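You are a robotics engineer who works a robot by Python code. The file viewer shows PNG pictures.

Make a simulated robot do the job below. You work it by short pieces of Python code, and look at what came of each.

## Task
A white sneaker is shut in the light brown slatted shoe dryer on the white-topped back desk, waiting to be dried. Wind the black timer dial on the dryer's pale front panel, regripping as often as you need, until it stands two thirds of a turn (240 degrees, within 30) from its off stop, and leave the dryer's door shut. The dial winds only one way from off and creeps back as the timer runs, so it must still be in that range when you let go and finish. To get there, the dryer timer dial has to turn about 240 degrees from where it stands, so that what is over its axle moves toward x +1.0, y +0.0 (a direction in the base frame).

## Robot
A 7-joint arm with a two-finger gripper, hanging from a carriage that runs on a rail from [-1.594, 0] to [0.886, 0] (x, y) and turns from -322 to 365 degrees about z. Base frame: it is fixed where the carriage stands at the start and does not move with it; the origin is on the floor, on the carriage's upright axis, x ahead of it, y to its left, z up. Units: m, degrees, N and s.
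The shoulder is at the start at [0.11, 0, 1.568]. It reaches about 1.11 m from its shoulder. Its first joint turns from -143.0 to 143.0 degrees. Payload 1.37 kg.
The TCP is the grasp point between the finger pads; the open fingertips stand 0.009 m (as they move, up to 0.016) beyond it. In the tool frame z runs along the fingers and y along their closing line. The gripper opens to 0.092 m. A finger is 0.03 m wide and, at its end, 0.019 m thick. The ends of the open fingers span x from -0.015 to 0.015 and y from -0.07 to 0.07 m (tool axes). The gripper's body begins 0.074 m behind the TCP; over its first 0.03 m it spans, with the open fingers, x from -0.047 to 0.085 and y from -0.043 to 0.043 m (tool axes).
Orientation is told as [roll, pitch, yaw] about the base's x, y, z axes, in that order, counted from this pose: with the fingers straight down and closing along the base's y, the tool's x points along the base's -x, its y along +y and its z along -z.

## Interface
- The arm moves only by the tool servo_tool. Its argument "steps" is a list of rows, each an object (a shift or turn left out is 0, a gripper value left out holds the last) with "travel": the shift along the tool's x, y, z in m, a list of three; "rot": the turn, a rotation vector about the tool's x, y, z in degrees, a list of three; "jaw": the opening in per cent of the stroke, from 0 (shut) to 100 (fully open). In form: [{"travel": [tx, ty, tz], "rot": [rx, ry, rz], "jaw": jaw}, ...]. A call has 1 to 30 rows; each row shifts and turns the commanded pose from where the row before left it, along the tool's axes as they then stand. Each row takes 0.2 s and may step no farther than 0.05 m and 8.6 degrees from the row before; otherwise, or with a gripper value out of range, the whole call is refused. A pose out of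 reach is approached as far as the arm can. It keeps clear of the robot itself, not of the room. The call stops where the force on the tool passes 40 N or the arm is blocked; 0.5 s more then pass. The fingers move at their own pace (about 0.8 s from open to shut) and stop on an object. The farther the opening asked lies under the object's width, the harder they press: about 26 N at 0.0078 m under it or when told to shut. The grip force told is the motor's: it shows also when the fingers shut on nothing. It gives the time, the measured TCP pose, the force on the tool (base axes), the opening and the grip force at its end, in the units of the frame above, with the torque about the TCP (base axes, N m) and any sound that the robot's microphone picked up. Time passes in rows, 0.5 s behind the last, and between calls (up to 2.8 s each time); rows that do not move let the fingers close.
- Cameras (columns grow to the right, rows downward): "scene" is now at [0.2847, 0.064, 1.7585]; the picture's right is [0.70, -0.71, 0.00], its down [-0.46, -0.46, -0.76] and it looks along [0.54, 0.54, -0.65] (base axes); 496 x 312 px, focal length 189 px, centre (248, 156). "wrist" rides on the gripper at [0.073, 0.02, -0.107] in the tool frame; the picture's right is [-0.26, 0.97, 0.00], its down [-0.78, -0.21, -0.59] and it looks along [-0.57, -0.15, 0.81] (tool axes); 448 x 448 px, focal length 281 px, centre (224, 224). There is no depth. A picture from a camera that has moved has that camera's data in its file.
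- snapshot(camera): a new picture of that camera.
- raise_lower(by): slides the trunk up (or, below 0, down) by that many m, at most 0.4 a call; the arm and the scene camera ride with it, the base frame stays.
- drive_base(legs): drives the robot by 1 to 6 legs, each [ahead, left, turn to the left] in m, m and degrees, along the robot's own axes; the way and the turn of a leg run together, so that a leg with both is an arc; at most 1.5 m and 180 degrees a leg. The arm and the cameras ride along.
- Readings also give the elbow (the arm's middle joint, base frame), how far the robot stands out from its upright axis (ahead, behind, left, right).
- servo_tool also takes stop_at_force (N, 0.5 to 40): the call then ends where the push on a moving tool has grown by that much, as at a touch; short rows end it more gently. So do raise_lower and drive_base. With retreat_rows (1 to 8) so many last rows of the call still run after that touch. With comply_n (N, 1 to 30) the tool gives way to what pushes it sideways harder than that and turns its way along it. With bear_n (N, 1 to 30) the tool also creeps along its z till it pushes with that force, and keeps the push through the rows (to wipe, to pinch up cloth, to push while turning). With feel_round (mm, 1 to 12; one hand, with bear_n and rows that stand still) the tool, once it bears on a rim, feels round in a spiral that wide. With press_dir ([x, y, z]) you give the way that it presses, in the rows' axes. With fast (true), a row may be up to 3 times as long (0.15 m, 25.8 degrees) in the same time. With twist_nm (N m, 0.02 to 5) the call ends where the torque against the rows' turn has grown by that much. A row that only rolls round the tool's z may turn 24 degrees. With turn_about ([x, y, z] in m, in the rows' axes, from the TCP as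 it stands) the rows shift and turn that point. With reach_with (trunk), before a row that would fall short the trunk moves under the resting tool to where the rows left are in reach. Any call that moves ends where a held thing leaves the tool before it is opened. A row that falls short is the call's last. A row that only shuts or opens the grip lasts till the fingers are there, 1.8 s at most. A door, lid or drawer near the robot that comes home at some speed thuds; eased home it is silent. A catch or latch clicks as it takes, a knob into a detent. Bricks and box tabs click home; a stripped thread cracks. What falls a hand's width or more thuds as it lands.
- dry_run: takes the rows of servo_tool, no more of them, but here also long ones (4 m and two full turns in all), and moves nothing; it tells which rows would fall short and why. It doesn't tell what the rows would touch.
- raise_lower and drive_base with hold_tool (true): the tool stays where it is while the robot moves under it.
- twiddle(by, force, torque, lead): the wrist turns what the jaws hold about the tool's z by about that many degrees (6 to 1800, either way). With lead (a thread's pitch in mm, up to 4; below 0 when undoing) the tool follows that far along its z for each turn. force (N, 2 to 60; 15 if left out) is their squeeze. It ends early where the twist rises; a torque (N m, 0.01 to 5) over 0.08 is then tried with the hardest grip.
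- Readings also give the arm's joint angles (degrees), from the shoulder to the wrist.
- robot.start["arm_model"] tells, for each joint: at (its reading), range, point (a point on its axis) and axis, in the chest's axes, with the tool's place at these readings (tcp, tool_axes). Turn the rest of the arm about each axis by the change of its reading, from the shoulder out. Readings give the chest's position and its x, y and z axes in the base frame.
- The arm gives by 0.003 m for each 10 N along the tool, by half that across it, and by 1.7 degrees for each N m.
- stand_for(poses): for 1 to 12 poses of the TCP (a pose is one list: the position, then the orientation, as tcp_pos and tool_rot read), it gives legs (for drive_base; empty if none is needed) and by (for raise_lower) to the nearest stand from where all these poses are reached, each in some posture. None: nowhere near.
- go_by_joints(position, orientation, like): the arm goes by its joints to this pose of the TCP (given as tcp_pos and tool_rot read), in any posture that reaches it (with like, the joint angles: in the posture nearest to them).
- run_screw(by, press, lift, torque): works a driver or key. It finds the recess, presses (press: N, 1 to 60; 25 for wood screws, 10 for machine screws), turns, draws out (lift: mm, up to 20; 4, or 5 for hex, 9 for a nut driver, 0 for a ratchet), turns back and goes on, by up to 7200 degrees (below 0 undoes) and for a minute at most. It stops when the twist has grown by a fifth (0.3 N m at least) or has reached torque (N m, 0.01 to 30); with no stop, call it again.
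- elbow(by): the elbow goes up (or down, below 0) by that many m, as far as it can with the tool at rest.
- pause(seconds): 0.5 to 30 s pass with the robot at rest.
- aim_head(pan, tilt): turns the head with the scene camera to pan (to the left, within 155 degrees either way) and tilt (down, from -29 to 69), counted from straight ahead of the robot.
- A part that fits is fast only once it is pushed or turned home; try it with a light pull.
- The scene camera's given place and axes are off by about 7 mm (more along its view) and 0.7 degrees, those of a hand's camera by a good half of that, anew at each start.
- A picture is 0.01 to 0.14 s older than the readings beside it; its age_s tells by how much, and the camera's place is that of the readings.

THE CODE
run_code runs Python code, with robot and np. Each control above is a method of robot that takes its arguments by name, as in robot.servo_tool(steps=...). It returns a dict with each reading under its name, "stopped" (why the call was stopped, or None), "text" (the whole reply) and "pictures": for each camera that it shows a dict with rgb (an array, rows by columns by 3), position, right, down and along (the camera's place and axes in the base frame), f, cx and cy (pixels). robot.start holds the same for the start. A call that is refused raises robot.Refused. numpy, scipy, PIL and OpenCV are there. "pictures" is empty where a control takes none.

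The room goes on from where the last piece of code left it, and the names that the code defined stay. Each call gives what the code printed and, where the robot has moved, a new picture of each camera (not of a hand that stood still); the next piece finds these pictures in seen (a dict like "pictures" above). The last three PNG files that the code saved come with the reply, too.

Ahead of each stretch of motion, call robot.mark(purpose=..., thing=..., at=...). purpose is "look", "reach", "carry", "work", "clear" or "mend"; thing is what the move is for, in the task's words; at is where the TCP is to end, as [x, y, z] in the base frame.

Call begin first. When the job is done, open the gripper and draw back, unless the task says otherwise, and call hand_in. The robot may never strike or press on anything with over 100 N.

Request:
begin()

```text
The code runs in /workdir/runs/start0.
time: 0.0
tcp_pos: [0.731, -0.1665, 1.3015]
tool_rot: [0.0, 0.0, 0.1]
force: [-0.5, -0.8, 0.3]
wrist_torque: [0.0, 0.0, 0.02]
opening: 0.0917
gripper_force: 0.0
joint angles: [62.8, 37.4, -29.8, 3.3, 21.0, -37.9, 3.6]
elbow: [0.5033, -0.1814, 1.532]
trunk travel left (down, up): [-0.4, 0.181]
robot x, y, heading: [-0.0024, -0.0032, 0.3]
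stands out: [0.787, 0.14, 0.135, 0.269]
chest position: [-0.0001, 0.0007, 1.4829]
chest axes: [[1.0, 0.0, 0.0], [0.0, 1.0, 0.0], [0.0, 0.0, 1.0]]
head pan, tilt: [44.7, 40.3]
at 0 s; pictures: scene, wrist
```

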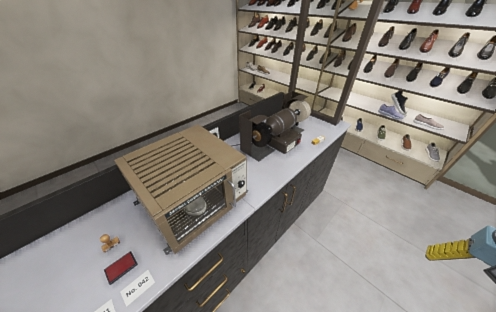

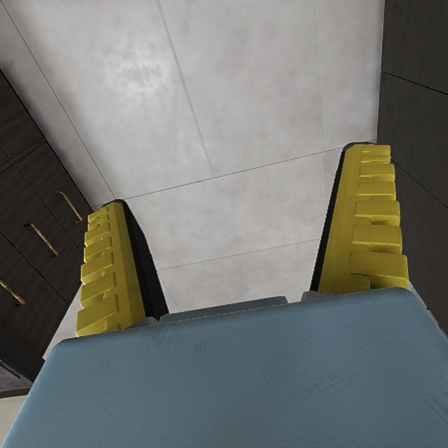

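```python
from PIL import Image
import json
s=robot.start
print(s.keys())
print(s['arm_model'])
for k,v in s['pictures'].items():
    print(k,{a:b for a,b in v.items() if a!='rgb'})
def crop(p,box,sc,name):
    im=Image.fromarray(p['rgb']).crop(box)
    im=im.resize((im.width*sc,im.height*sc),Image.BICUBIC); im.save(name)
p0=s['pictures']['scene']
crop(p0,(150,120,290,260),7,'a.png')
```

```text
dict_keys(['stopped', 'text', 'time', 'tcp_pos', 'tool_rot', 'force', 'wrist_torque', 'opening', 'gripper_force', 'joint angles', 'elbow', 'trunk travel left (down, up)', 'robot x, y, heading', 'stands out', 'chest position', 'chest axes', 'head pan, tilt', 'pictures', 'arm_model'])
{'at': [62.75, 37.43, -29.84, 3.34, 20.95, -37.86, 3.64], 'range': [[-141.0, 141.0], [-24.0, 37.0], [-36.0, 36.0], [-17.0, 37.0], [-164.0, 164.0], [-39.0, 39.0], [-172.0, 172.0]], 'point': [[0.11, 0.0, 0.085], [0.1591, -0.0954, -0.0719], [0.2432, -0.1846, -0.0236], [0.5051, -0.182, 0.0503], [0.5675, -0.178, 0.0776], [0.7309, -0.1675, 0.0313], [0.7309, -0.1675, -0.0287]], 'axis': [[0.0, 0.0, -1.0], [-2.6671, -1.3735, 0.0], [0.3475, -0.6748, -1.8504], [-0.3325, -3.7646, 1.3104], [0.9146, 0.0585, 0.4], [0.1915, -2.9939, -0.0003], [-0.0001, 0.0001, -1.0]], 'slides': [False, False, False, False, False, False, False], 'tcp': [0.7308, -0.1675, -0.1817], 'tool_axes': [[-1.0, -0.0003, 0.0001], [-0.0003, 1.0, 0.0001], [-0.0001, 0.0001, -1.0]]}
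scene {'position': array([0.2847, 0.064 , 1.7585]), 'right': array([ 0.7037, -0.7105,  0.    ]), 'down': array([-0.4596, -0.4552, -0.7626]), 'along': array([ 0.5418,  0.5366, -0.6469]), 'f': 189.1, 'cx': 248.0, 'cy': 156.0, 'age_s': 0.014}
wrist {'position': array([ 0.6582, -0.1478,  1.4098]), 'right': array([ 2.617e-01,  9.651e-01, -1.000e-04]), 'down': array([ 0.7802, -0.2115,  0.5887]), 'along': array([ 0.5682, -0.1542, -0.8084]), 'f': 280.6, 'cx': 224.0, 'cy': 224.0, 'age_s': 0.017}
at 0 s; pictures: a.png
```

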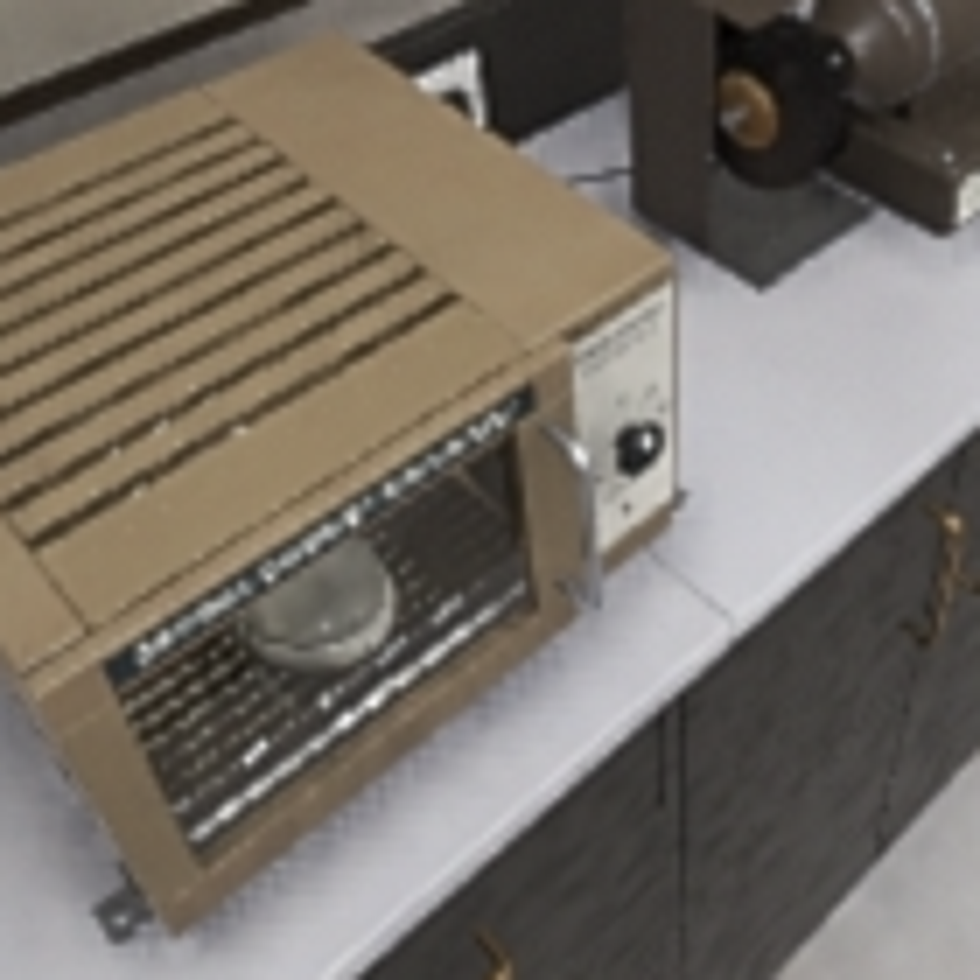

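```python
def ray(p,u,v):
    d=p['along']+p['right']*(u-p['cx'])/p['f']+p['down']*(v-p['cy'])/p['f']
    return np.array(p['position']),d/np.linalg.norm(d)
def hit(p,u,v,ax,val):
    o,d=ray(p,u,v); return o+d*(val-o[ax])/d[ax]
def proj(p,X):
    r=np.array(X)-p['position']; z=r@p['along']
    return np.array([p['cx']+p['f']*(r@p['right'])/z,p['cy']+p['f']*(r@p['down'])/z])
np.set_printoptions(precision=4,suppress=True)
crop(p0,(0,0,496,312),3,'a.png')
crop(p0,(220,155,260,210),18,'b.png')
print(hit(p0,323,190,2,0),hit(p0,247,273,2,0),hit(p0,215,310,2,0))
```

```text
[1.9406 0.4519 0.    ] [0.6835 0.4707 0.    ] [0.3467 0.466  0.    ]
at 0 s; pictures: a.png, b.png
```

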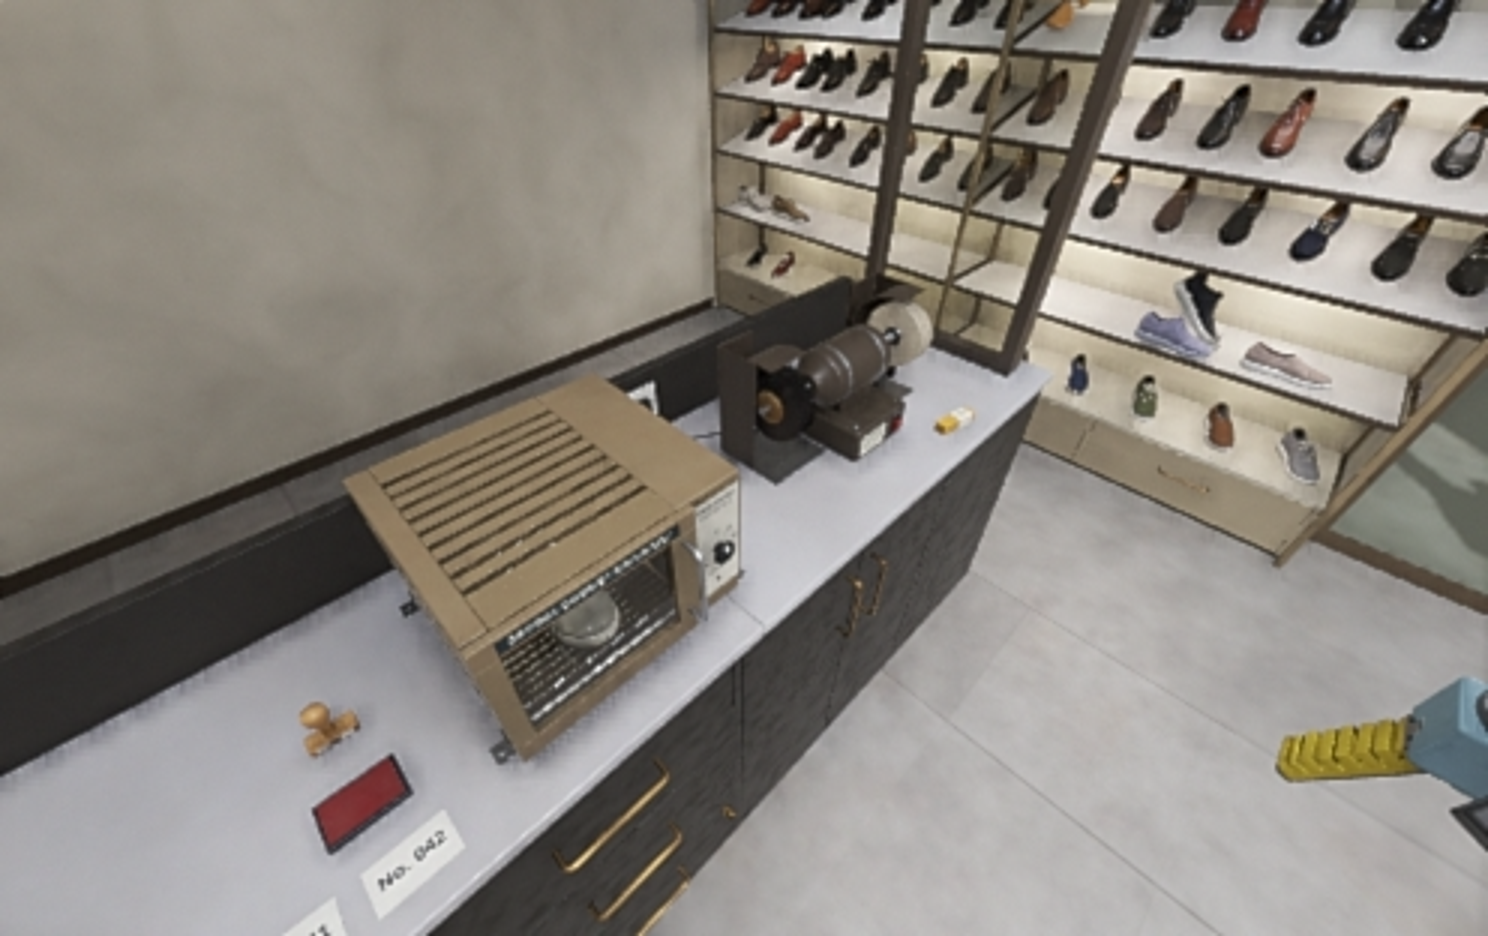

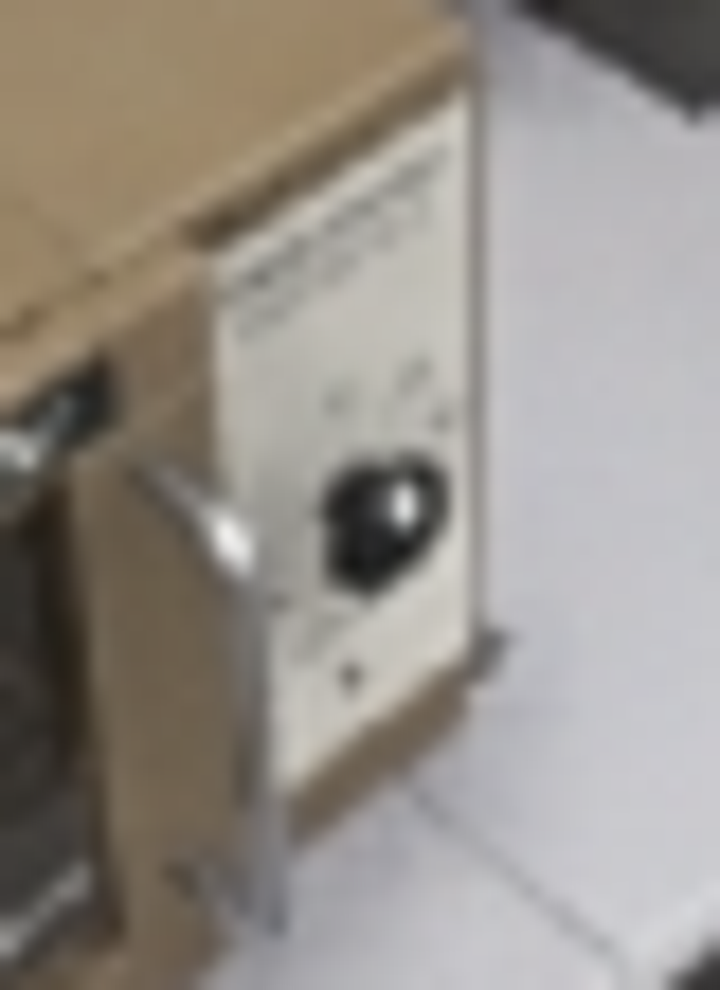

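```python
for y in (0.42,0.44,0.46):
    e=[hit(p0,u/3,v/3,1,y) for u,v in [(1050,372),(762,632),(425,930)]]
    zt=np.mean([q[2] for q in e]); print(y,e)
    a=hit(p0,528/3,760/3,2,zt+0.01); b=hit(p0,738/3,585/3,2,zt+0.01)
    print(' dryer bottom',a,b)
    yf=(a[1]+b[1])/2
    print(' top',hit(p0,738/3,470/3,1,yf),hit(p0,463/3,655/3,1,yf),'dial',hit(p0,241.3,184,1,yf-0.012))
    print(' handle base',hit(p0,227.5,181,1,yf-0.015),hit(p0,229.8,203.5,1,yf-0.015),'panel',hit(p0,232,169.5,1,yf),hit(p0,246,160,1,yf),hit(p0,246,191,1,yf))
```

```text
0.42 [array([1.8286, 0.42  , 0.9583]), array([0.6861, 0.42  , 0.9512]), array([0.141 , 0.42  , 0.9602])]
 dryer bottom [0.3131 0.5004 0.9665] [0.7176 0.5074 0.9665]
 top [0.7167 0.5039 1.2318] [0.3096 0.5039 1.2234] dial [0.6732 0.4919 1.1008]
 handle base [0.5955 0.4889 1.1844] [0.5953 0.4889 1.0324] panel [0.6351 0.5039 1.2117] [0.7165 0.5039 1.2128] [0.7145 0.5039 1.0046]
0.44 [array([1.9153, 0.44  , 0.9134]), array([0.7087, 0.44  , 0.9058]), array([0.133 , 0.44  , 0.9153])]
 dryer bottom [0.3147 0.5253 0.9215] [0.7422 0.5326 0.9215]
 top [0.7413 0.5289 1.2018] [0.311  0.5289 1.1929] dial [0.6959 0.5169 1.0624]
 handle base [0.6138 0.5139 1.1506] [0.6136 0.5139 0.9896] panel [0.6551 0.5289 1.1806] [0.7411 0.5289 1.1817] [0.739  0.5289 0.9617]
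0.46 [array([2.0021, 0.46  , 0.8684]), array([0.7312, 0.46  , 0.8604]), array([0.1249, 0.46  , 0.8705])]
 dryer bottom [0.3164 0.5501 0.8764] [0.7668 0.5578 0.8764]
 top [0.7658 0.554  1.1718] [0.3124 0.554  1.1625] dial [0.7186 0.542  1.0239]
 handle base [0.6321 0.539  1.1168] [0.6319 0.539  0.9468] panel [0.675  0.554  1.1495] [0.7656 0.554  1.1507] [0.7634 0.554  0.9189]
at 0 s; pictures: none, as the robot has not moved
```

```python
from scipy.spatial.transform import Rotation as Ro
R0=np.diag([-1.,1,-1])
def R_of(rpy): return Ro.from_euler('xyz',rpy,degrees=True).as_matrix()@R0
def rpy_of(R): return Ro.from_matrix(R@R0.T).as_euler('xyz',degrees=True)
def Rdial(phi,zax=np.array([0,1.,0])):
    # tool z along zax, tool x up at phi=0, phi clockwise seen from front
    z=zax/np.linalg.norm(zax); x=np.array([0,0,1.])-z*z[2]; x/=np.linalg.norm(x)
    R=np.c_[x,np.cross(z,x),z]
    return R@Ro.from_euler('z',phi,degrees=True).as_matrix()
am=s['arm_model']
def fk(q,chest=np.array(s['chest position']),CA=np.eye(3),pts=False):
    T=np.eye(4); P=[]
    for i in range(7):
        ax=np.array(am['axis'][i]); p=np.array(am['point'][i])
        P.append(chest+CA@(T[:3,:3]@p+T[:3,3]))
        R=Ro.from_rotvec(ax*np.radians(q[i]-am['at'][i])).as_matrix()
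        M=np.eye(4); M[:3,:3]=R; M[:3,3]=p-R@p; T=T@M
    pos=chest+CA@(T[:3,:3]@np.array(am['tcp'])+T[:3,3]); R=CA@T[:3,:3]@np.array(am['tool_axes']).T
    return (pos,R,np.array(P)) if pts else (pos,R)
print(fk(s['joint angles']))
import warnings; warnings.filterwarnings('ignore')
poses=[[0.70,y,1.06]+list(rpy_of(Rdial(ph))) for y in (0.38,0.53) for ph in (-120,-60,0.01,60,120)]
r=robot.stand_for(poses=poses); print(r['text'])
def rows_to(p,R,p2,R2,n=None,jaw=None,dl=0.045,da=8.0):
    rv=Ro.from_matrix(R.T@R2).as_rotvec(); d=np.array(p2)-np.array(p)
    if n is None: n=int(max(1,np.ceil(np.linalg.norm(d)/dl),np.ceil(np.degrees(np.linalg.norm(rv))/da)))
    rows=[];Rc=R.copy()
    for i in range(n):
        row={'travel':(Rc.T@d/n).tolist(),'rot':np.degrees(rv/n).tolist()}
        if jaw is not None: row['jaw']=jaw
        rows.append(row); Rc=Rc@Ro.from_rotvec(rv/n).as_matrix()
    return rows
for ph in (-180,-120,-90,-60,0,60):
    rows=rows_to(s['tcp_pos'],R_of(s['tool_rot']),[0.70,0.38,1.06],Rdial(ph))
    print(ph,len(rows),robot.dry_run(steps=rows)['text'])
```

```text
(array([ 0.7295, -0.1677,  1.3003]), array([[-1.    ,  0.0017, -0.0051],
       [ 0.0017,  1.    ,  0.0026],
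       [ 0.0051,  0.0026, -1.    ]]))
legs: []
by: -0.3
-180 15 would fall short: row 2, 3, 4, 5, 6, 7, 8, 9, 10, 11, 12, 13, 14, 15 (row 2: joint 3, 6 at its end (1 is at the shoulder); short by 0.021 m and 4.0 degrees; another posture of the arm reaches the last pose; with reach_with the robot looks for a place from which the rows are in reach)
-120 14 would fall short: row 4, 5, 6, 7, 8, 9, 10, 11, 12, 13 (row 4: joint 3, 6 at its end (1 is at the shoulder); short by 0.037 m and 6.0 degrees; another posture of the arm reaches the last pose; with reach_with the robot looks for a place from which the rows are in reach)
-90 14 every row is in reach
-60 14 every row is in reach
0 16 every row is in reach
60 20 would fall short: row 5, 6, 7, 8, 9, 10, 11, 12, 13, 14, 15, 16, 17, 18, 19, 20 (row 5: joint 2, 6 at its end (1 is at the shoulder); short by 0.019 m and 5.0 degrees; another posture of the arm reaches the last pose; with reach_with the robot looks for a place from which the rows are in reach)
at 0 s; pictures: scene, wrist
```

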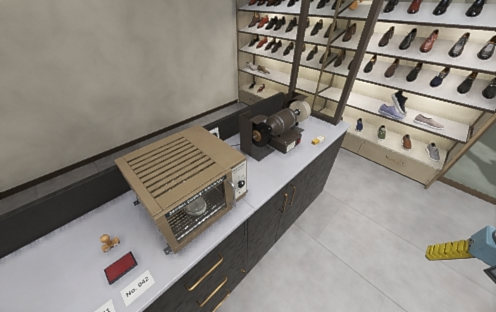

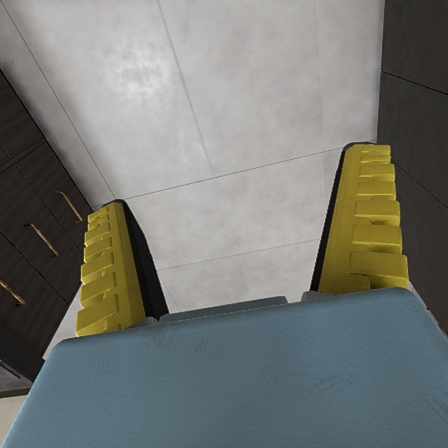

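```python
from scipy.optimize import least_squares
lo,hi=np.array(am['range']).T
sc=np.linalg.norm(np.array(am['axis']),axis=1)
def ik(p,R,q0,chest=np.array(s['chest position']),CA=np.eye(3)):
    q0=np.clip(q0,lo+1e-3,hi-1e-3)
    def f(q):
        pp,RR=fk(q,chest,CA)
        return np.r_[(pp-p)*100,Ro.from_matrix(RR.T@R).as_rotvec()*30,(q-q0)*sc*0.002]
    r=least_squares(f,q0,bounds=(lo,hi)); return r.x,np.linalg.norm(r.fun[:6])
def sim(way,q,chest=np.array(s['chest position']),CA=np.eye(3)):
    p,R=fk(q,chest,CA)
    for p2,R2 in way:
        em=0
        for row in rows_to(p,R,p2,R2):
            p=p+R@row['travel']; R=R@Ro.from_rotvec(row['rot'],degrees=True).as_matrix()
            q,e=ik(p,R,q,chest,CA); em=max(em,e)
        print(np.round(p,3),np.round(q,0),round(em,2),'elbow',fk(q,chest,CA,True)[2][3])
    return q
for dz in (0,-0.15,-0.3):
    print(dz)
    sim([([0.7,0.38,1.06],Rdial(-90)),([0.7,0.52,1.06],Rdial(-90)),([0.7,0.52,1.06],Rdial(30)),([0.7,0.52,1.06],Rdial(160))],np.array(s['joint angles']),np.array(s['chest position'])+[0,0,dz])
p,R=np.array(s['tcp_pos']),R_of(s['tool_rot'])
rows=rows_to(p,R,[0.7,0.38,1.06],Rdial(-90))+[{'travel':[0,0,0.14]}]+[{'rot':[0,0,20]}]*13
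print(robot.dry_run(steps=rows)['text'])
```

```text
0
[0.7  0.38 1.06] [ -7.  17.   3.   0.  94. -30. -37.] 0.19 elbow [0.5385 0.059  1.1816]
[0.7  0.52 1.06] [-20.  18.   3.  -1. 103. -26. -40.] 3.77 elbow [0.5255 0.1562 1.1989]
[0.7  0.52 1.06] [-20.  18.   3.  -1. 103. -26.  80.] 3.77 elbow [0.5254 0.1562 1.1988]
[0.7  0.52 1.06] [-12.  21.  -3. -11. 113. -26. 172.] 6.85 elbow [0.5603 0.1607 1.2571]
-0.15
[0.7  0.38 1.06] [ 34.  16. -26.   5.  60. -26.  -7.] 0.0 elbow [0.5322 0.0155 1.0805]
[0.7  0.52 1.06] [ -0.  19. -11.   5.  82. -23.  -8.] 0.0 elbow [0.5517 0.1365 1.0819]
[0.7  0.52 1.06] [ -4.  24.  -8.  -6.  99. -24.  77.] 0.0 elbow [0.5853 0.1428 1.1669]
[0.7  0.52 1.06] [ -9.  28.  -6. -16. 115. -27. 172.] 4.52 elbow [0.5898 0.1662 1.2343]
-0.3
[0.7  0.38 1.06] [ 40.  22. -33.   6.  63. -24.  11.] 0.0 elbow [0.547  0.0022 1.0289]
[0.7  0.52 1.06] [ 12.  24. -21.   7.  71. -22.  14.] 0.0 elbow [0.5697 0.1241 1.0266]
[0.7  0.52 1.06] [ 12.  29. -20.  -4.  99. -21.  96.] 0.0 elbow [0.5844 0.1181 1.1102]
[0.7  0.52 1.06] [  3.  32. -18. -17. 129. -27. 172.] 7.81 elbow [0.5719 0.1665 1.1634]
would fall short: row 15, 16, 17, 18, 19, 20, 21, 22, 23, 24, 25, 26, 27, 28 (row 15: the arm can't take that pose from this posture; short by 0.057 m and 0.0 degrees; the last pose is in reach with the trunk moved by -0.05 m; with reach_with the robot looks for a place from which the rows are in reach)
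at 0 s; pictures: scene, wrist
```

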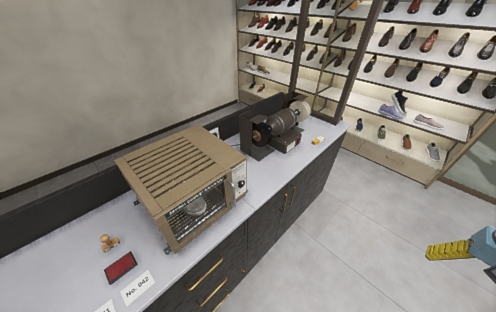

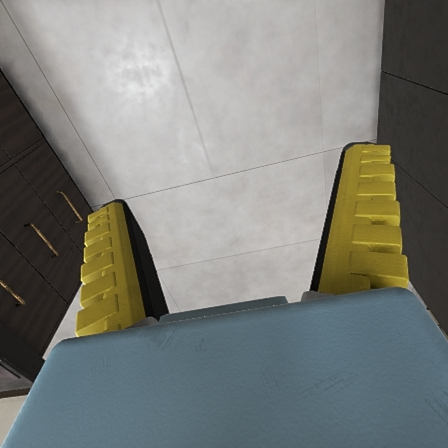

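```python
w0=s['pictures']['wrist']
print(hit(w0,381,70,2,0),hit(w0,384,10,2,0),hit(w0,378,140,2,0), hit(w0,430,310,1,-0.5),hit(w0,430,310,1,-0.6),hit(w0,430,310,1,-0.7))
print(hit(w0,0,68,2,0),hit(w0,88,205,2,0))
for dx,dz in ((0.15,0),(0.3,0),(0.45,0),(0.15,-0.1),(0.3,-0.1),(0,-0.1)):
    print(dx,dz)
    sim([([0.7,0.38,1.06],Rdial(-90)),([0.7,0.52,1.06],Rdial(-90))],np.array(s['joint angles']),np.array(s['chest position'])+[dx,0,dz])
```

```text
[1.0151 0.4775 0.    ] [0.7954 0.4772 0.    ] [1.3429 0.4804 0.    ] [-0.0609 -0.5     1.8617] [-0.2651 -0.6     1.99  ] [-0.4693 -0.7     2.1183]
[ 0.5658 -1.1497  0.    ] [ 1.304  -1.1577  0.    ]
0.15 0
[0.7  0.38 1.06] [ 40.  12. -23.  -7.  67. -20. -62.] 1.14 elbow [ 0.6434 -0.0254  1.1664]
[0.7  0.52 1.06] [ 15.  12. -19.  -2.  82. -20. -55.] 0.0 elbow [0.6332 0.1125 1.1563]
0.3 0
[0.7  0.38 1.06] [ 59.   4. -21. -13.  55. -13. -89.] 4.91 elbow [ 0.6993 -0.0571  1.0967]
[0.7  0.52 1.06] [ 36.   3. -24.  -7.  68. -14. -84.] 0.0 elbow [0.6944 0.0857 1.1104]
0.45 0
[0.7  0.38 1.06] [ 91.  -4. -13. -14. -16.  -8. -49.] 8.69 elbow [ 0.7139 -0.0591  1.0438]
[0.7  0.52 1.06] [ 88. -11. -11.  -7. -18. -11. -57.] 0.0 elbow [0.689  0.0809 1.0772]
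0.15 -0.1
[0.7  0.38 1.06] [ 40.  19. -29. -16. 102. -21. -89.] 2.39 elbow [ 0.6973 -0.0214  1.1868]
[0.7  0.52 1.06] [ 20.  19. -27. -13. 113. -20. -84.] 0.0 elbow [0.6886 0.1127 1.1769]
0.3 -0.1
[0.7  0.38 1.06] [ 70.   2. -28. -15.  49.  -7. -78.] 7.01 elbow [ 0.7056 -0.0584  1.0328]
[0.7  0.52 1.06] [ 47.   1. -30.  -9.  58.  -8. -78.] 0.0 elbow [0.7025 0.0802 1.0487]
0 -0.1
[0.7  0.38 1.06] [ 27.  15. -21.   6.  64. -26. -12.] 0.0 elbow [0.5281 0.0235 1.097 ]
[0.7  0.52 1.06] [-14.  20.  -1.   2.  95. -25. -24.] 0.0 elbow [0.5489 0.1522 1.1289]
at 0 s; pictures: none, as the robot has not moved
```

```python
p,R=np.array(s['tcp_pos']),R_of(s['tool_rot'])
for D in ([0.70,0.52,1.06],[0.725,0.55,1.015]):
  for dx,dz in ((0.15,0),(0.2,0),(0.25,0),(0.15,-0.1),(0,-0.2)):
    for ph in (-125,-180):
        T=np.array(D)-[dx,0,dz]
        rows=rows_to(p,R,T-[0,0.16,0],Rdial(-70),n=8)+rows_to(T-[0,0.16,0],Rdial(-70),T,Rdial(ph),n=4)+[{'rot':[0,0,25]}]*10
        print(D,dx,dz,ph,robot.dry_run(steps=rows)['text'][:170])
```

```text
[0.7, 0.52, 1.06] 0.15 0 -125 would fall short: row 2, 3, 4, 5, 6, 7, 8, 9, 10, 11, 12, 13, 14, 15, 16, 17, 18 (row 2: joint 3, 6 at its end (1 is at the shoulder); short by 0.025 m and 3.0 degrees; a
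[0.7, 0.52, 1.06] 0.15 0 -180 would fall short: row 2, 3, 4, 5, 6, 7, 8, 9, 10, 11, 12, 13, 14, 15, 16, 17, 18, 19, 20 (row 2: joint 3, 6 at its end (1 is at the shoulder); short by 0.025 m and 3.0 de
[0.7, 0.52, 1.06] 0.2 0 -125 would fall short: row 2, 3, 4, 5, 6, 7, 8, 9, 10, 11, 12, 13, 14, 15, 16, 17, 18, 19, 20, 22 (row 2: joint 3, 6 at its end (1 is at the shoulder); short by 0.054 m and 8.
[0.7, 0.52, 1.06] 0.2 0 -180 would fall short: row 2, 3, 4, 5, 6, 7, 8, 9, 10, 11, 12, 13, 14, 15, 16, 17, 18, 19, 20, 21, 22 (row 2: joint 3, 6 at its end (1 is at the shoulder); short by 0.054 m an
[0.7, 0.52, 1.06] 0.25 0 -125 would fall short: row 2, 3, 4, 5, 6, 7, 8, 9, 10, 11, 12, 13, 14, 15, 16, 17, 18, 19, 20, 21, 22 (row 2: joint 3, 6 at its end (1 is at the shoulder); short by 0.074 m an
[0.7, 0.52, 1.06] 0.25 0 -180 would fall short: row 2, 3, 4, 5, 6, 7, 8, 9, 10, 11, 12, 13, 14, 15, 16, 17, 18, 19, 20, 21, 22 (row 2: joint 3, 6 at its end (1 is at the shoulder); short by 0.074 m an
[0.7, 0.52, 1.06] 0.15 -0.1 -125 would fall short: row 2, 3, 4, 5, 6, 7, 8, 9, 10, 11, 12, 13, 14, 15, 16, 17, 18, 21, 22 (row 2: joint 3, 6 at its end (1 is at the shoulder); short by 0.01 m and 1.0 deg
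[0.7, 0.52, 1.06] 0.15 -0.1 -180 would fall short: row 2, 3, 4, 5, 6, 7, 8, 9, 10, 11, 12, 13, 14, 15, 16, 17, 18, 19, 20 (row 2: joint 3, 6 at its end (1 is at the shoulder); short by 0.01 m and 1.0 deg
[0.7, 0.52, 1.06] 0 -0.2 -125 every row is in reach
[0.7, 0.52, 1.06] 0 -0.2 -180 every row is in reach
[0.725, 0.55, 1.015] 0.15 0 -125 would fall short: row 2, 3, 4, 5, 6, 7, 8, 9, 10, 11, 12, 13, 14, 15, 16 (row 2: joint 3, 6 at its end (1 is at the shoulder); short by 0.02 m and 3.0 degrees; another po
[0.725, 0.55, 1.015] 0.15 0 -180 would fall short: row 2, 3, 4, 5, 6, 7, 8, 9, 10, 11, 12, 13, 14, 15, 16, 17 (row 2: joint 3, 6 at its end (1 is at the shoulder); short by 0.02 m and 3.0 degrees; anothe
[0.725, 0.55, 1.015] 0.2 0 -125 would fall short: row 2, 3, 4, 5, 6, 7, 8, 9, 10, 11, 12, 13, 14, 15, 16, 17, 18 (row 2: joint 3, 6 at its end (1 is at the shoulder); short by 0.051 m and 7.0 degrees; a
[0.725, 0.55, 1.015] 0.2 0 -180 would fall short: row 2, 3, 4, 5, 6, 7, 8, 9, 10, 11, 12, 13, 14, 15, 16, 17, 18, 19, 20 (row 2: joint 3, 6 at its end (1 is at the shoulder); short by 0.051 m and 7.0 de
[0.725, 0.55, 1.015] 0.25 0 -125 would fall short: row 2, 3, 4, 5, 6, 7, 8, 9, 10, 11, 12, 13, 14, 15, 16, 17, 18, 19, 20 (row 2: joint 3, 6 at its end (1 is at the shoulder); short by 0.074 m and 10.0 d
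[0.725, 0.55, 1.015] 0.25 0 -180 would fall short: row 2, 3, 4, 5, 6, 7, 8, 9, 10, 11, 12, 13, 14, 15, 16, 17, 18, 19, 20, 21, 22 (row 2: joint 3, 6 at its end (1 is at the shoulder); short by 0.074 m an
[0.725, 0.55, 1.015] 0.15 -0.1 -125 would fall short: row 2, 3, 4, 5, 6, 7, 8, 9, 10, 11, 12, 13, 14, 15, 16 (row 2: joint 3, 6 at its end (1 is at the shoulder); short by 0.003 m and 0.0 degrees; another p
[0.725, 0.55, 1.015] 0.15 -0.1 -180 would fall short: row 2, 3, 4, 5, 6, 7, 8, 9, 10, 11, 12, 13, 14, 15, 16, 17 (row 2: joint 3, 6 at its end (1 is at the shoulder); short by 0.003 m and 0.0 degrees; anoth
[0.725, 0.55, 1.015] 0 -0.2 -125 would fall short: row 22 (row 22: joint 7 at its end (1 is at the shoulder); short by 0.001 m and 5.0 degrees; another posture of the arm reaches the last pose; with reac
[0.725, 0.55, 1.015] 0 -0.2 -180 every row is in reach
at 0 s; pictures: scene, wrist
```

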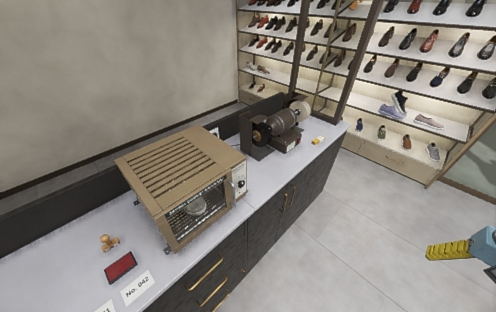

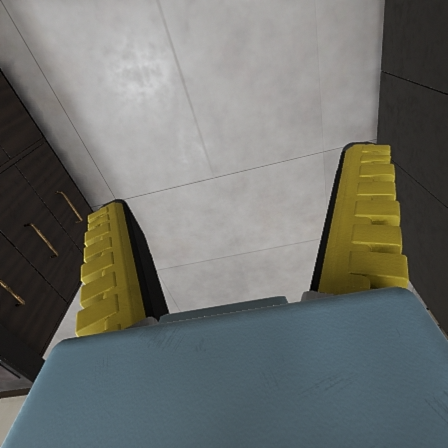

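```python
def avg(cam,n=6):
    ps=[robot.snapshot(camera=cam)['pictures'][cam] for i in range(n)]
    p=dict(ps[-1]); p['rgb']=np.mean([q['rgb'].astype(float) for q in ps],0).round().astype(np.uint8); return p
p0=avg('scene',4)
robot.mark(purpose='reach',thing='dryer timer dial',at=[0.731,-0.1665,1.10])
r=robot.raise_lower(by=-0.2); print(r['text'])
p1=avg('scene',4)
print({a:b for a,b in p1.items() if a!='rgb'})
u=proj(p1,[0.7,0.52,1.06]); print(u)
crop(p1,(0,0,496,312),3,'a.png')
crop(p1,(215,120,265,185),16,'b.png')
```

```text
time: 3.1
tcp_pos: [0.7315, -0.1683, 1.1027]
tool_rot: [0.0, 0.0, 0.1]
force: [0.0, 0.3, 1.0]
wrist_torque: [0.0, -0.02, 0.02]
opening: 0.0917
gripper_force: 0.0
joint angles: [62.6, 37.5, -29.8, 3.3, 21.0, -37.9, 3.6]
elbow: [0.504, -0.1848, 1.3339]
trunk travel left (down, up): [-0.2, 0.381]
robot x, y, heading: [-0.0024, -0.0032, 0.3]
stands out: [0.787, 0.14, 0.135, 0.269]
chest position: [-0.0002, 0.0011, 1.2826]
chest axes: [[1.0, 0.0, 0.0001], [0.0, 1.0, 0.0], [-0.0001, 0.0, 1.0]]
head pan, tilt: [44.7, 40.3]
{'position': array([0.2848, 0.064 , 1.5583]), 'right': array([ 0.7037, -0.7105,  0.    ]), 'down': array([-0.4596, -0.4552, -0.7626]), 'along': array([ 0.5418,  0.5366, -0.6469]), 'f': 189.1, 'cx': 248.0, 'cy': 156.0, 'age_s': 0.039}
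[240.4045 151.6083]
at 3 s; pictures: scene, wrist, a.png, b.png
```

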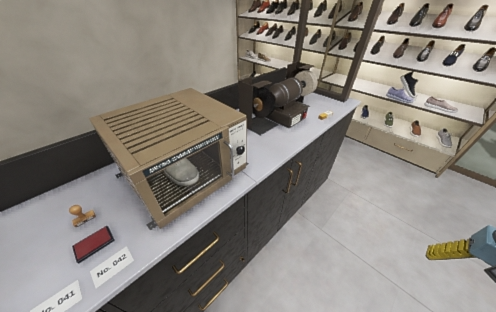

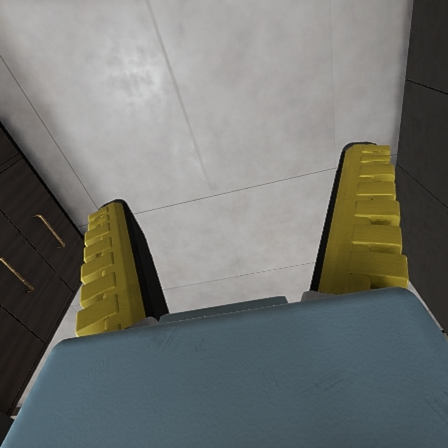

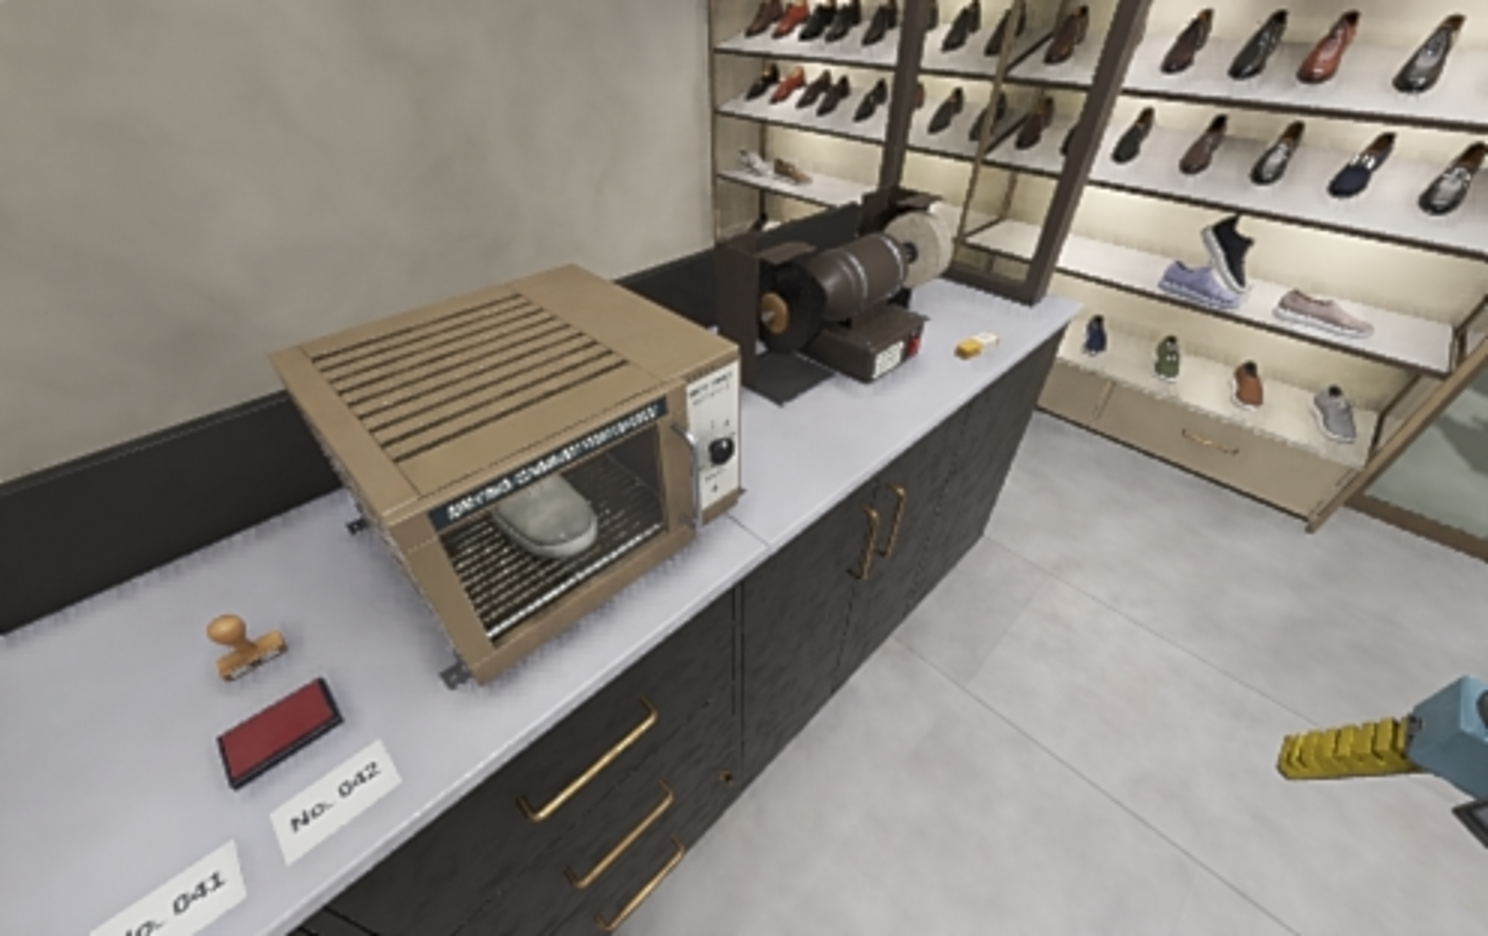

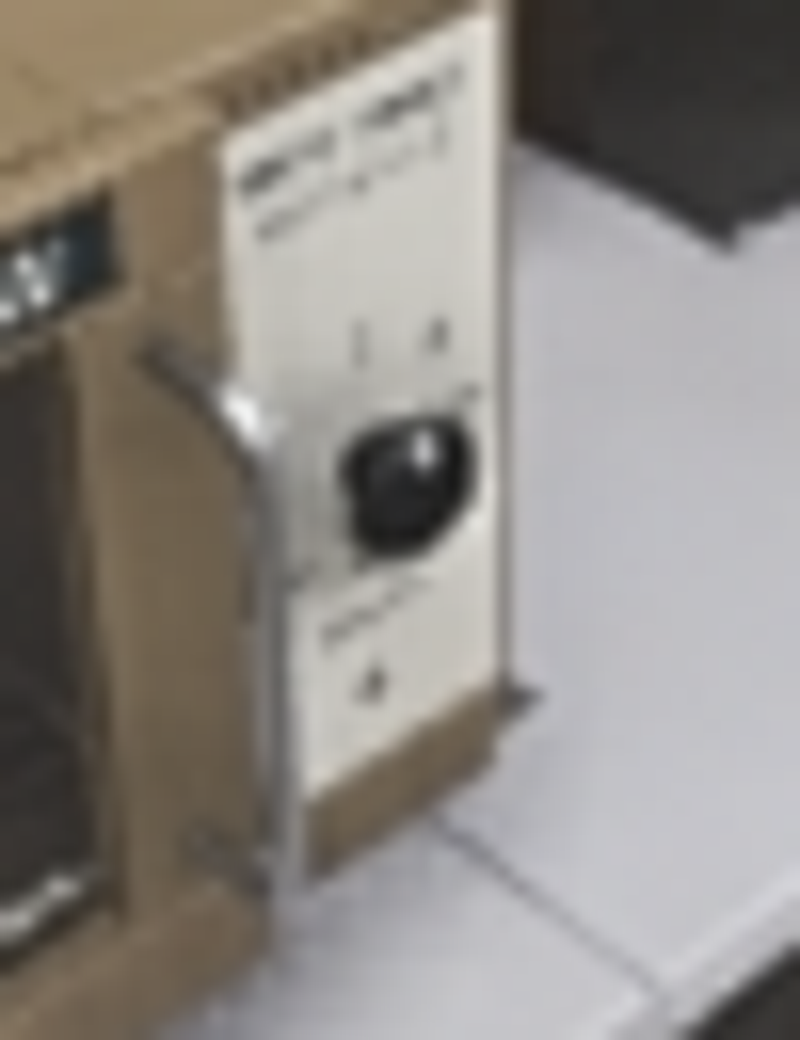

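```python
def tri(obs):
    A=np.zeros((3,3));b=np.zeros(3)
    for p,u,v in obs:
        o,d=ray(p,u,v); M=np.eye(3)-np.outer(d,d); A+=M;b+=M@o
    X=np.linalg.solve(A,b); return X,[np.round(proj(p,X)-[u,v],1) for p,u,v in obs]
A=lambda u,v:(p0,220+u/18,155+v/18); B=lambda u,v:(p1,215+u/16,120+v/16)
for n,a,b in [('dial',(385,522),(408,485)),('mark',(403,500),(425,445)),('lamp',(350,678),(372,685)),('pTL',(213,258),(222,140)),('pTR',(468,90),(495,10)),('pBR',(470,650),(500,675)),('zero',(340,402),(362,345)),('hT',(135,465),(145,352)),('hB',(178,872),(200,842)),('hBend',(275,935),(290,915))]:
    print(n,tri([A(*a),B(*b)]))
for n,a,b in [('edge',(762,632),(768,548)),('corner',(1052,374),(1082,303)),('BL',(345,482),(269,357)),('BR',(592,374),(572,264)),('FR',(738,470),(738,347)),('FL',(463,655),(383,522)),('card',(380,918),(287,865))]:
    print(n,tri([(p0,a[0]/3,a[1]/3),(p1,b[0]/3,b[1]/3)]))
```

```text
dial (array([0.6798, 0.4978, 1.0908]), [array([0.1, 0. ]), array([-0.1,  0. ])])
mark (array([0.6751, 0.4859, 1.1124]), [array([0.1, 0. ]), array([-0.1,  0. ])])
lamp (array([0.6795, 0.5141, 1.0135]), [array([0.1, 0. ]), array([-0.1,  0. ])])
pTL (array([0.6436, 0.515 , 1.1991]), [array([0.1, 0. ]), array([-0.1,  0. ])])
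pTR (array([0.7307, 0.5175, 1.1953]), [array([0.1, 0. ]), array([-0.2,  0. ])])
pBR (array([0.7214, 0.5087, 0.9936]), [array([0.2, 0. ]), array([-0.2,  0. ])])
zero (array([0.6771, 0.5099, 1.1287]), [array([0.2, 0. ]), array([-0.2,  0. ])])
hT (array([0.6059, 0.5013, 1.1678]), [array([ 0.3, -0. ]), array([-0.3,  0. ])])
hB (array([0.5977, 0.4889, 1.0307]), [array([ 0.3, -0. ]), array([-0.4,  0. ])])
hBend (array([0.6101, 0.4692, 1.0103]), [array([0., 0.]), array([-0.,  0.])])
edge (array([0.6764, 0.4086, 0.9734]), [array([0.4, 0. ]), array([-0.5, -0. ])])
corner (array([1.8002, 0.4055, 0.9698]), [array([0.2, 0.1]), array([-0.2, -0. ])])
BL (array([0.3135, 0.8924, 1.2205]), [array([ 0., -0.]), array([-0.,  0.])])
BR (array([0.7278, 0.8888, 1.2229]), [array([ 0.3, -0. ]), array([-0.3,  0. ])])
FR (array([0.7281, 0.5145, 1.2185]), [array([0.2, 0. ]), array([-0.2,  0. ])])
FL (array([0.3089, 0.5038, 1.2236]), [array([-0.2,  0.1]), array([ 0.3, -0.1])])
card (array([0.107 , 0.4712, 0.9505]), [array([-0.2,  0.3]), array([ 0.3, -0.3])])
at 3 s; pictures: none, as the robot has not moved
```

```python
def cur():
    r=robot.snapshot(camera='wrist'); return r
r0=r
p,R=np.array(r['tcp_pos']),R_of(r['tool_rot'])
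for ph1 in (-70,-90):
  for ph in (-135,-150,-165):
    P1=np.array([0.68,0.37,1.09]);P2=np.array([0.68,0.5,1.09])
    rows=rows_to(p,R,P1,Rdial(ph1))+rows_to(P1,Rdial(ph1),P2,Rdial(ph),n=4)+[{'rot':[0,0,26]}]*10
    print(ph1,ph,len(rows),robot.dry_run(steps=rows)['text'][:200])
print(robot.snapshot(camera='wrist').keys())
```

```text
-70 -135 27 every row is in reach
-70 -150 27 every row is in reach
-70 -165 27 every row is in reach
-90 -135 27 every row is in reach
-90 -150 27 every row is in reach
-90 -165 27 every row is in reach
dict_keys(['stopped', 'text', 'taken', 'pictures'])
at 3 s; pictures: scene, wrist
```

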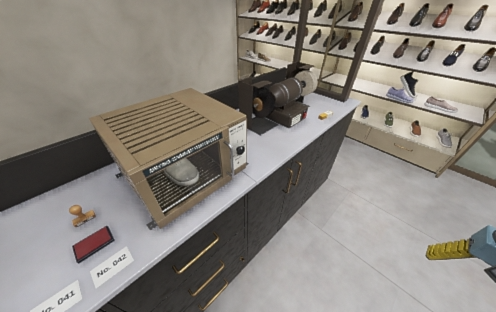

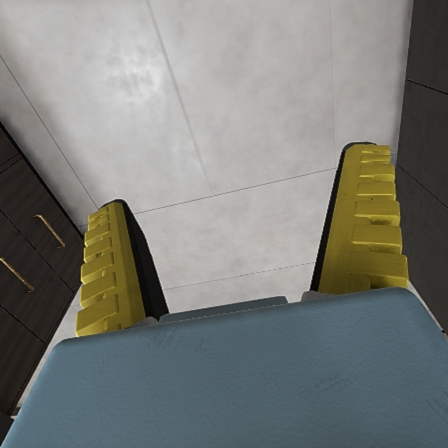

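```python
P1=np.array([0.68,0.385,1.09])
robot.mark(purpose='reach',thing='dryer timer dial',at=P1.tolist())
rows=rows_to(p,R,P1,Rdial(-85),jaw=70)
r=robot.servo_tool(steps=rows); print(r['text'])
w1=avg('wrist',4); p2=avg('scene',4); r1=r
crop(w1,(0,0,448,448),2,'a.png')
print(proj(w1,[0.68,0.49,1.09]))
```

```text
time: 6.4
tcp_pos: [0.6811, 0.385, 1.0876]
tool_rot: [89.7, 5.2, 0.0]
force: [0.6, -0.5, 0.2]
wrist_torque: [0.0, 0.03, -0.02]
opening: 0.0653
gripper_force: 1.7
joint angles: [28.9, 12.8, -29.8, 14.5, 44.4, -30.1, 23.8]
elbow: [0.4691, 0.077, 1.0187]
joints allow a turn about the tool's z of: [150.0, -200.0]
trunk travel left (down, up): [-0.2, 0.381]
robot x, y, heading: [-0.0024, -0.0032, 0.3]
stands out: [0.745, 0.14, 0.4, 0.128]
chest position: [-0.0001, 0.0009, 1.2829]
chest axes: [[1.0, 0.0, 0.0002], [0.0, 1.0, -0.0002], [-0.0002, 0.0002, 1.0]]
head pan, tilt: [44.7, 40.3]
[224.5419 138.3152]
at 6 s; pictures: scene, wrist, a.png
```

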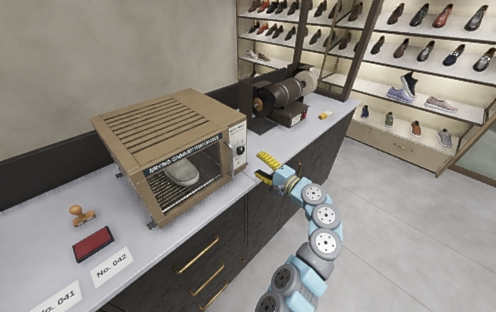

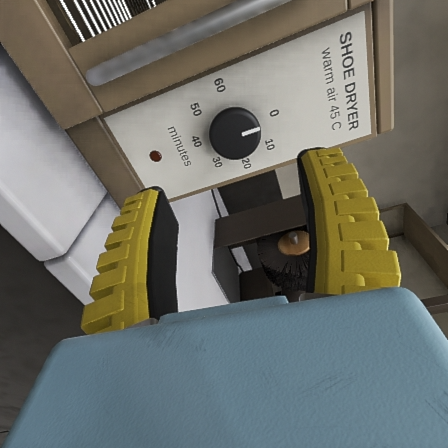

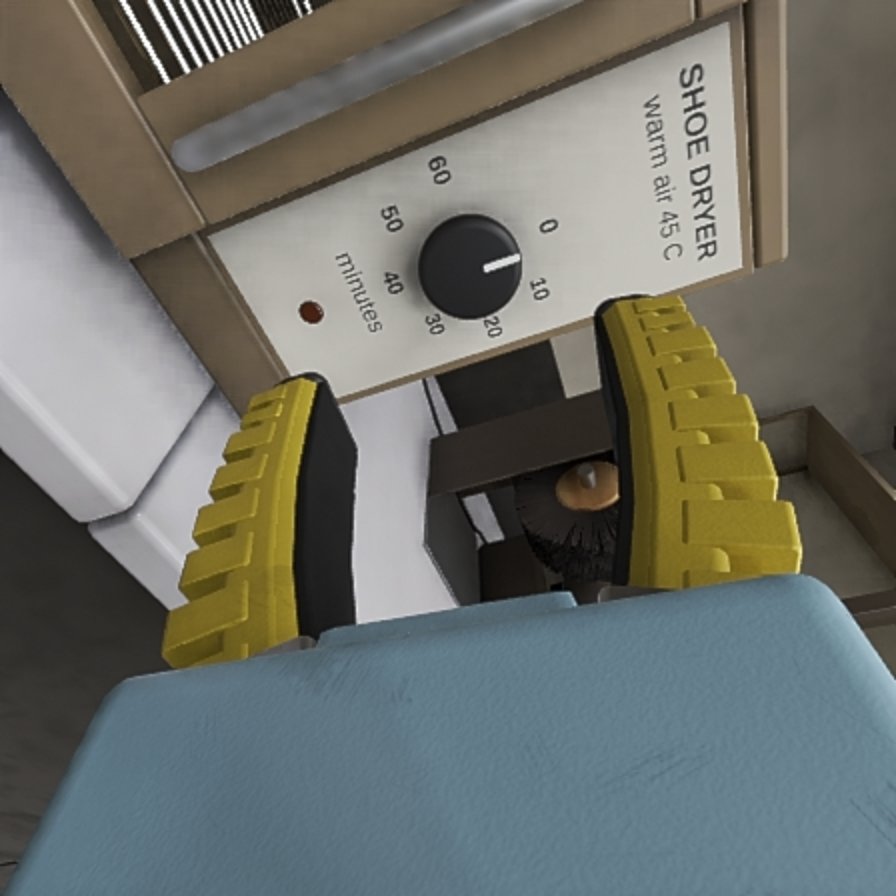

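```python
import cv2
crop(w1,(170,60,300,190),7,'a.png')
crop(p2,(225,125,325,215),9,'b.png')
W=lambda u,v:(w1,u/2,v/2)
for n,a,b,c in [('mark',(403,500),(425,445),(502,264)),('lamp',(350,678),(372,685),(311,312)),('pTR',(468,90),(495,10),(742,266)),('zero',(340,402),(362,345),(548,226))]:
    print(n,tri([A(*a),B(*b),W(*c)]))
def rect(p,c,y,half=0.06,n=720):
    g=(np.arange(n)+0.5)/n*2*half-half
    X,Z=np.meshgrid(c[0]+g,c[2]-g); r=np.stack([X,np.full_like(X,y),Z],-1)-p['position']
    z=r@p['along']; u=p['cx']+p['f']*(r@p['right'])/z-0.5; v=p['cy']+p['f']*(r@p['down'])/z-0.5
    return cv2.remap(p['rgb'],u.astype('f4'),v.astype('f4'),cv2.INTER_CUBIC)
Image.fromarray(rect(w1,[0.68,0,1.095],0.512,0.14,840)).save('c.png')
```

```text
mark (array([0.679 , 0.4882, 1.1095]), [array([ 0.4, -0.3]), array([ 0.2, -0.1]), array([-2.5, -3.1])])
lamp (array([0.6757, 0.5075, 1.024 ]), [array([ 0.4, -0.2]), array([ 0.2, -0.6]), array([-4.6, -3. ])])
pTR (array([0.7242, 0.5104, 1.2025]), [array([0.2, 0.2]), array([-0.1, -0.4]), array([-0.9, -0.5])])
zero (array([0.6778, 0.5087, 1.1302]), [array([ 0.4, -0.2]), array([ 0.1, -0.3]), array([-2.6, -3. ])])
at 6 s; pictures: a.png, b.png, c.png
```

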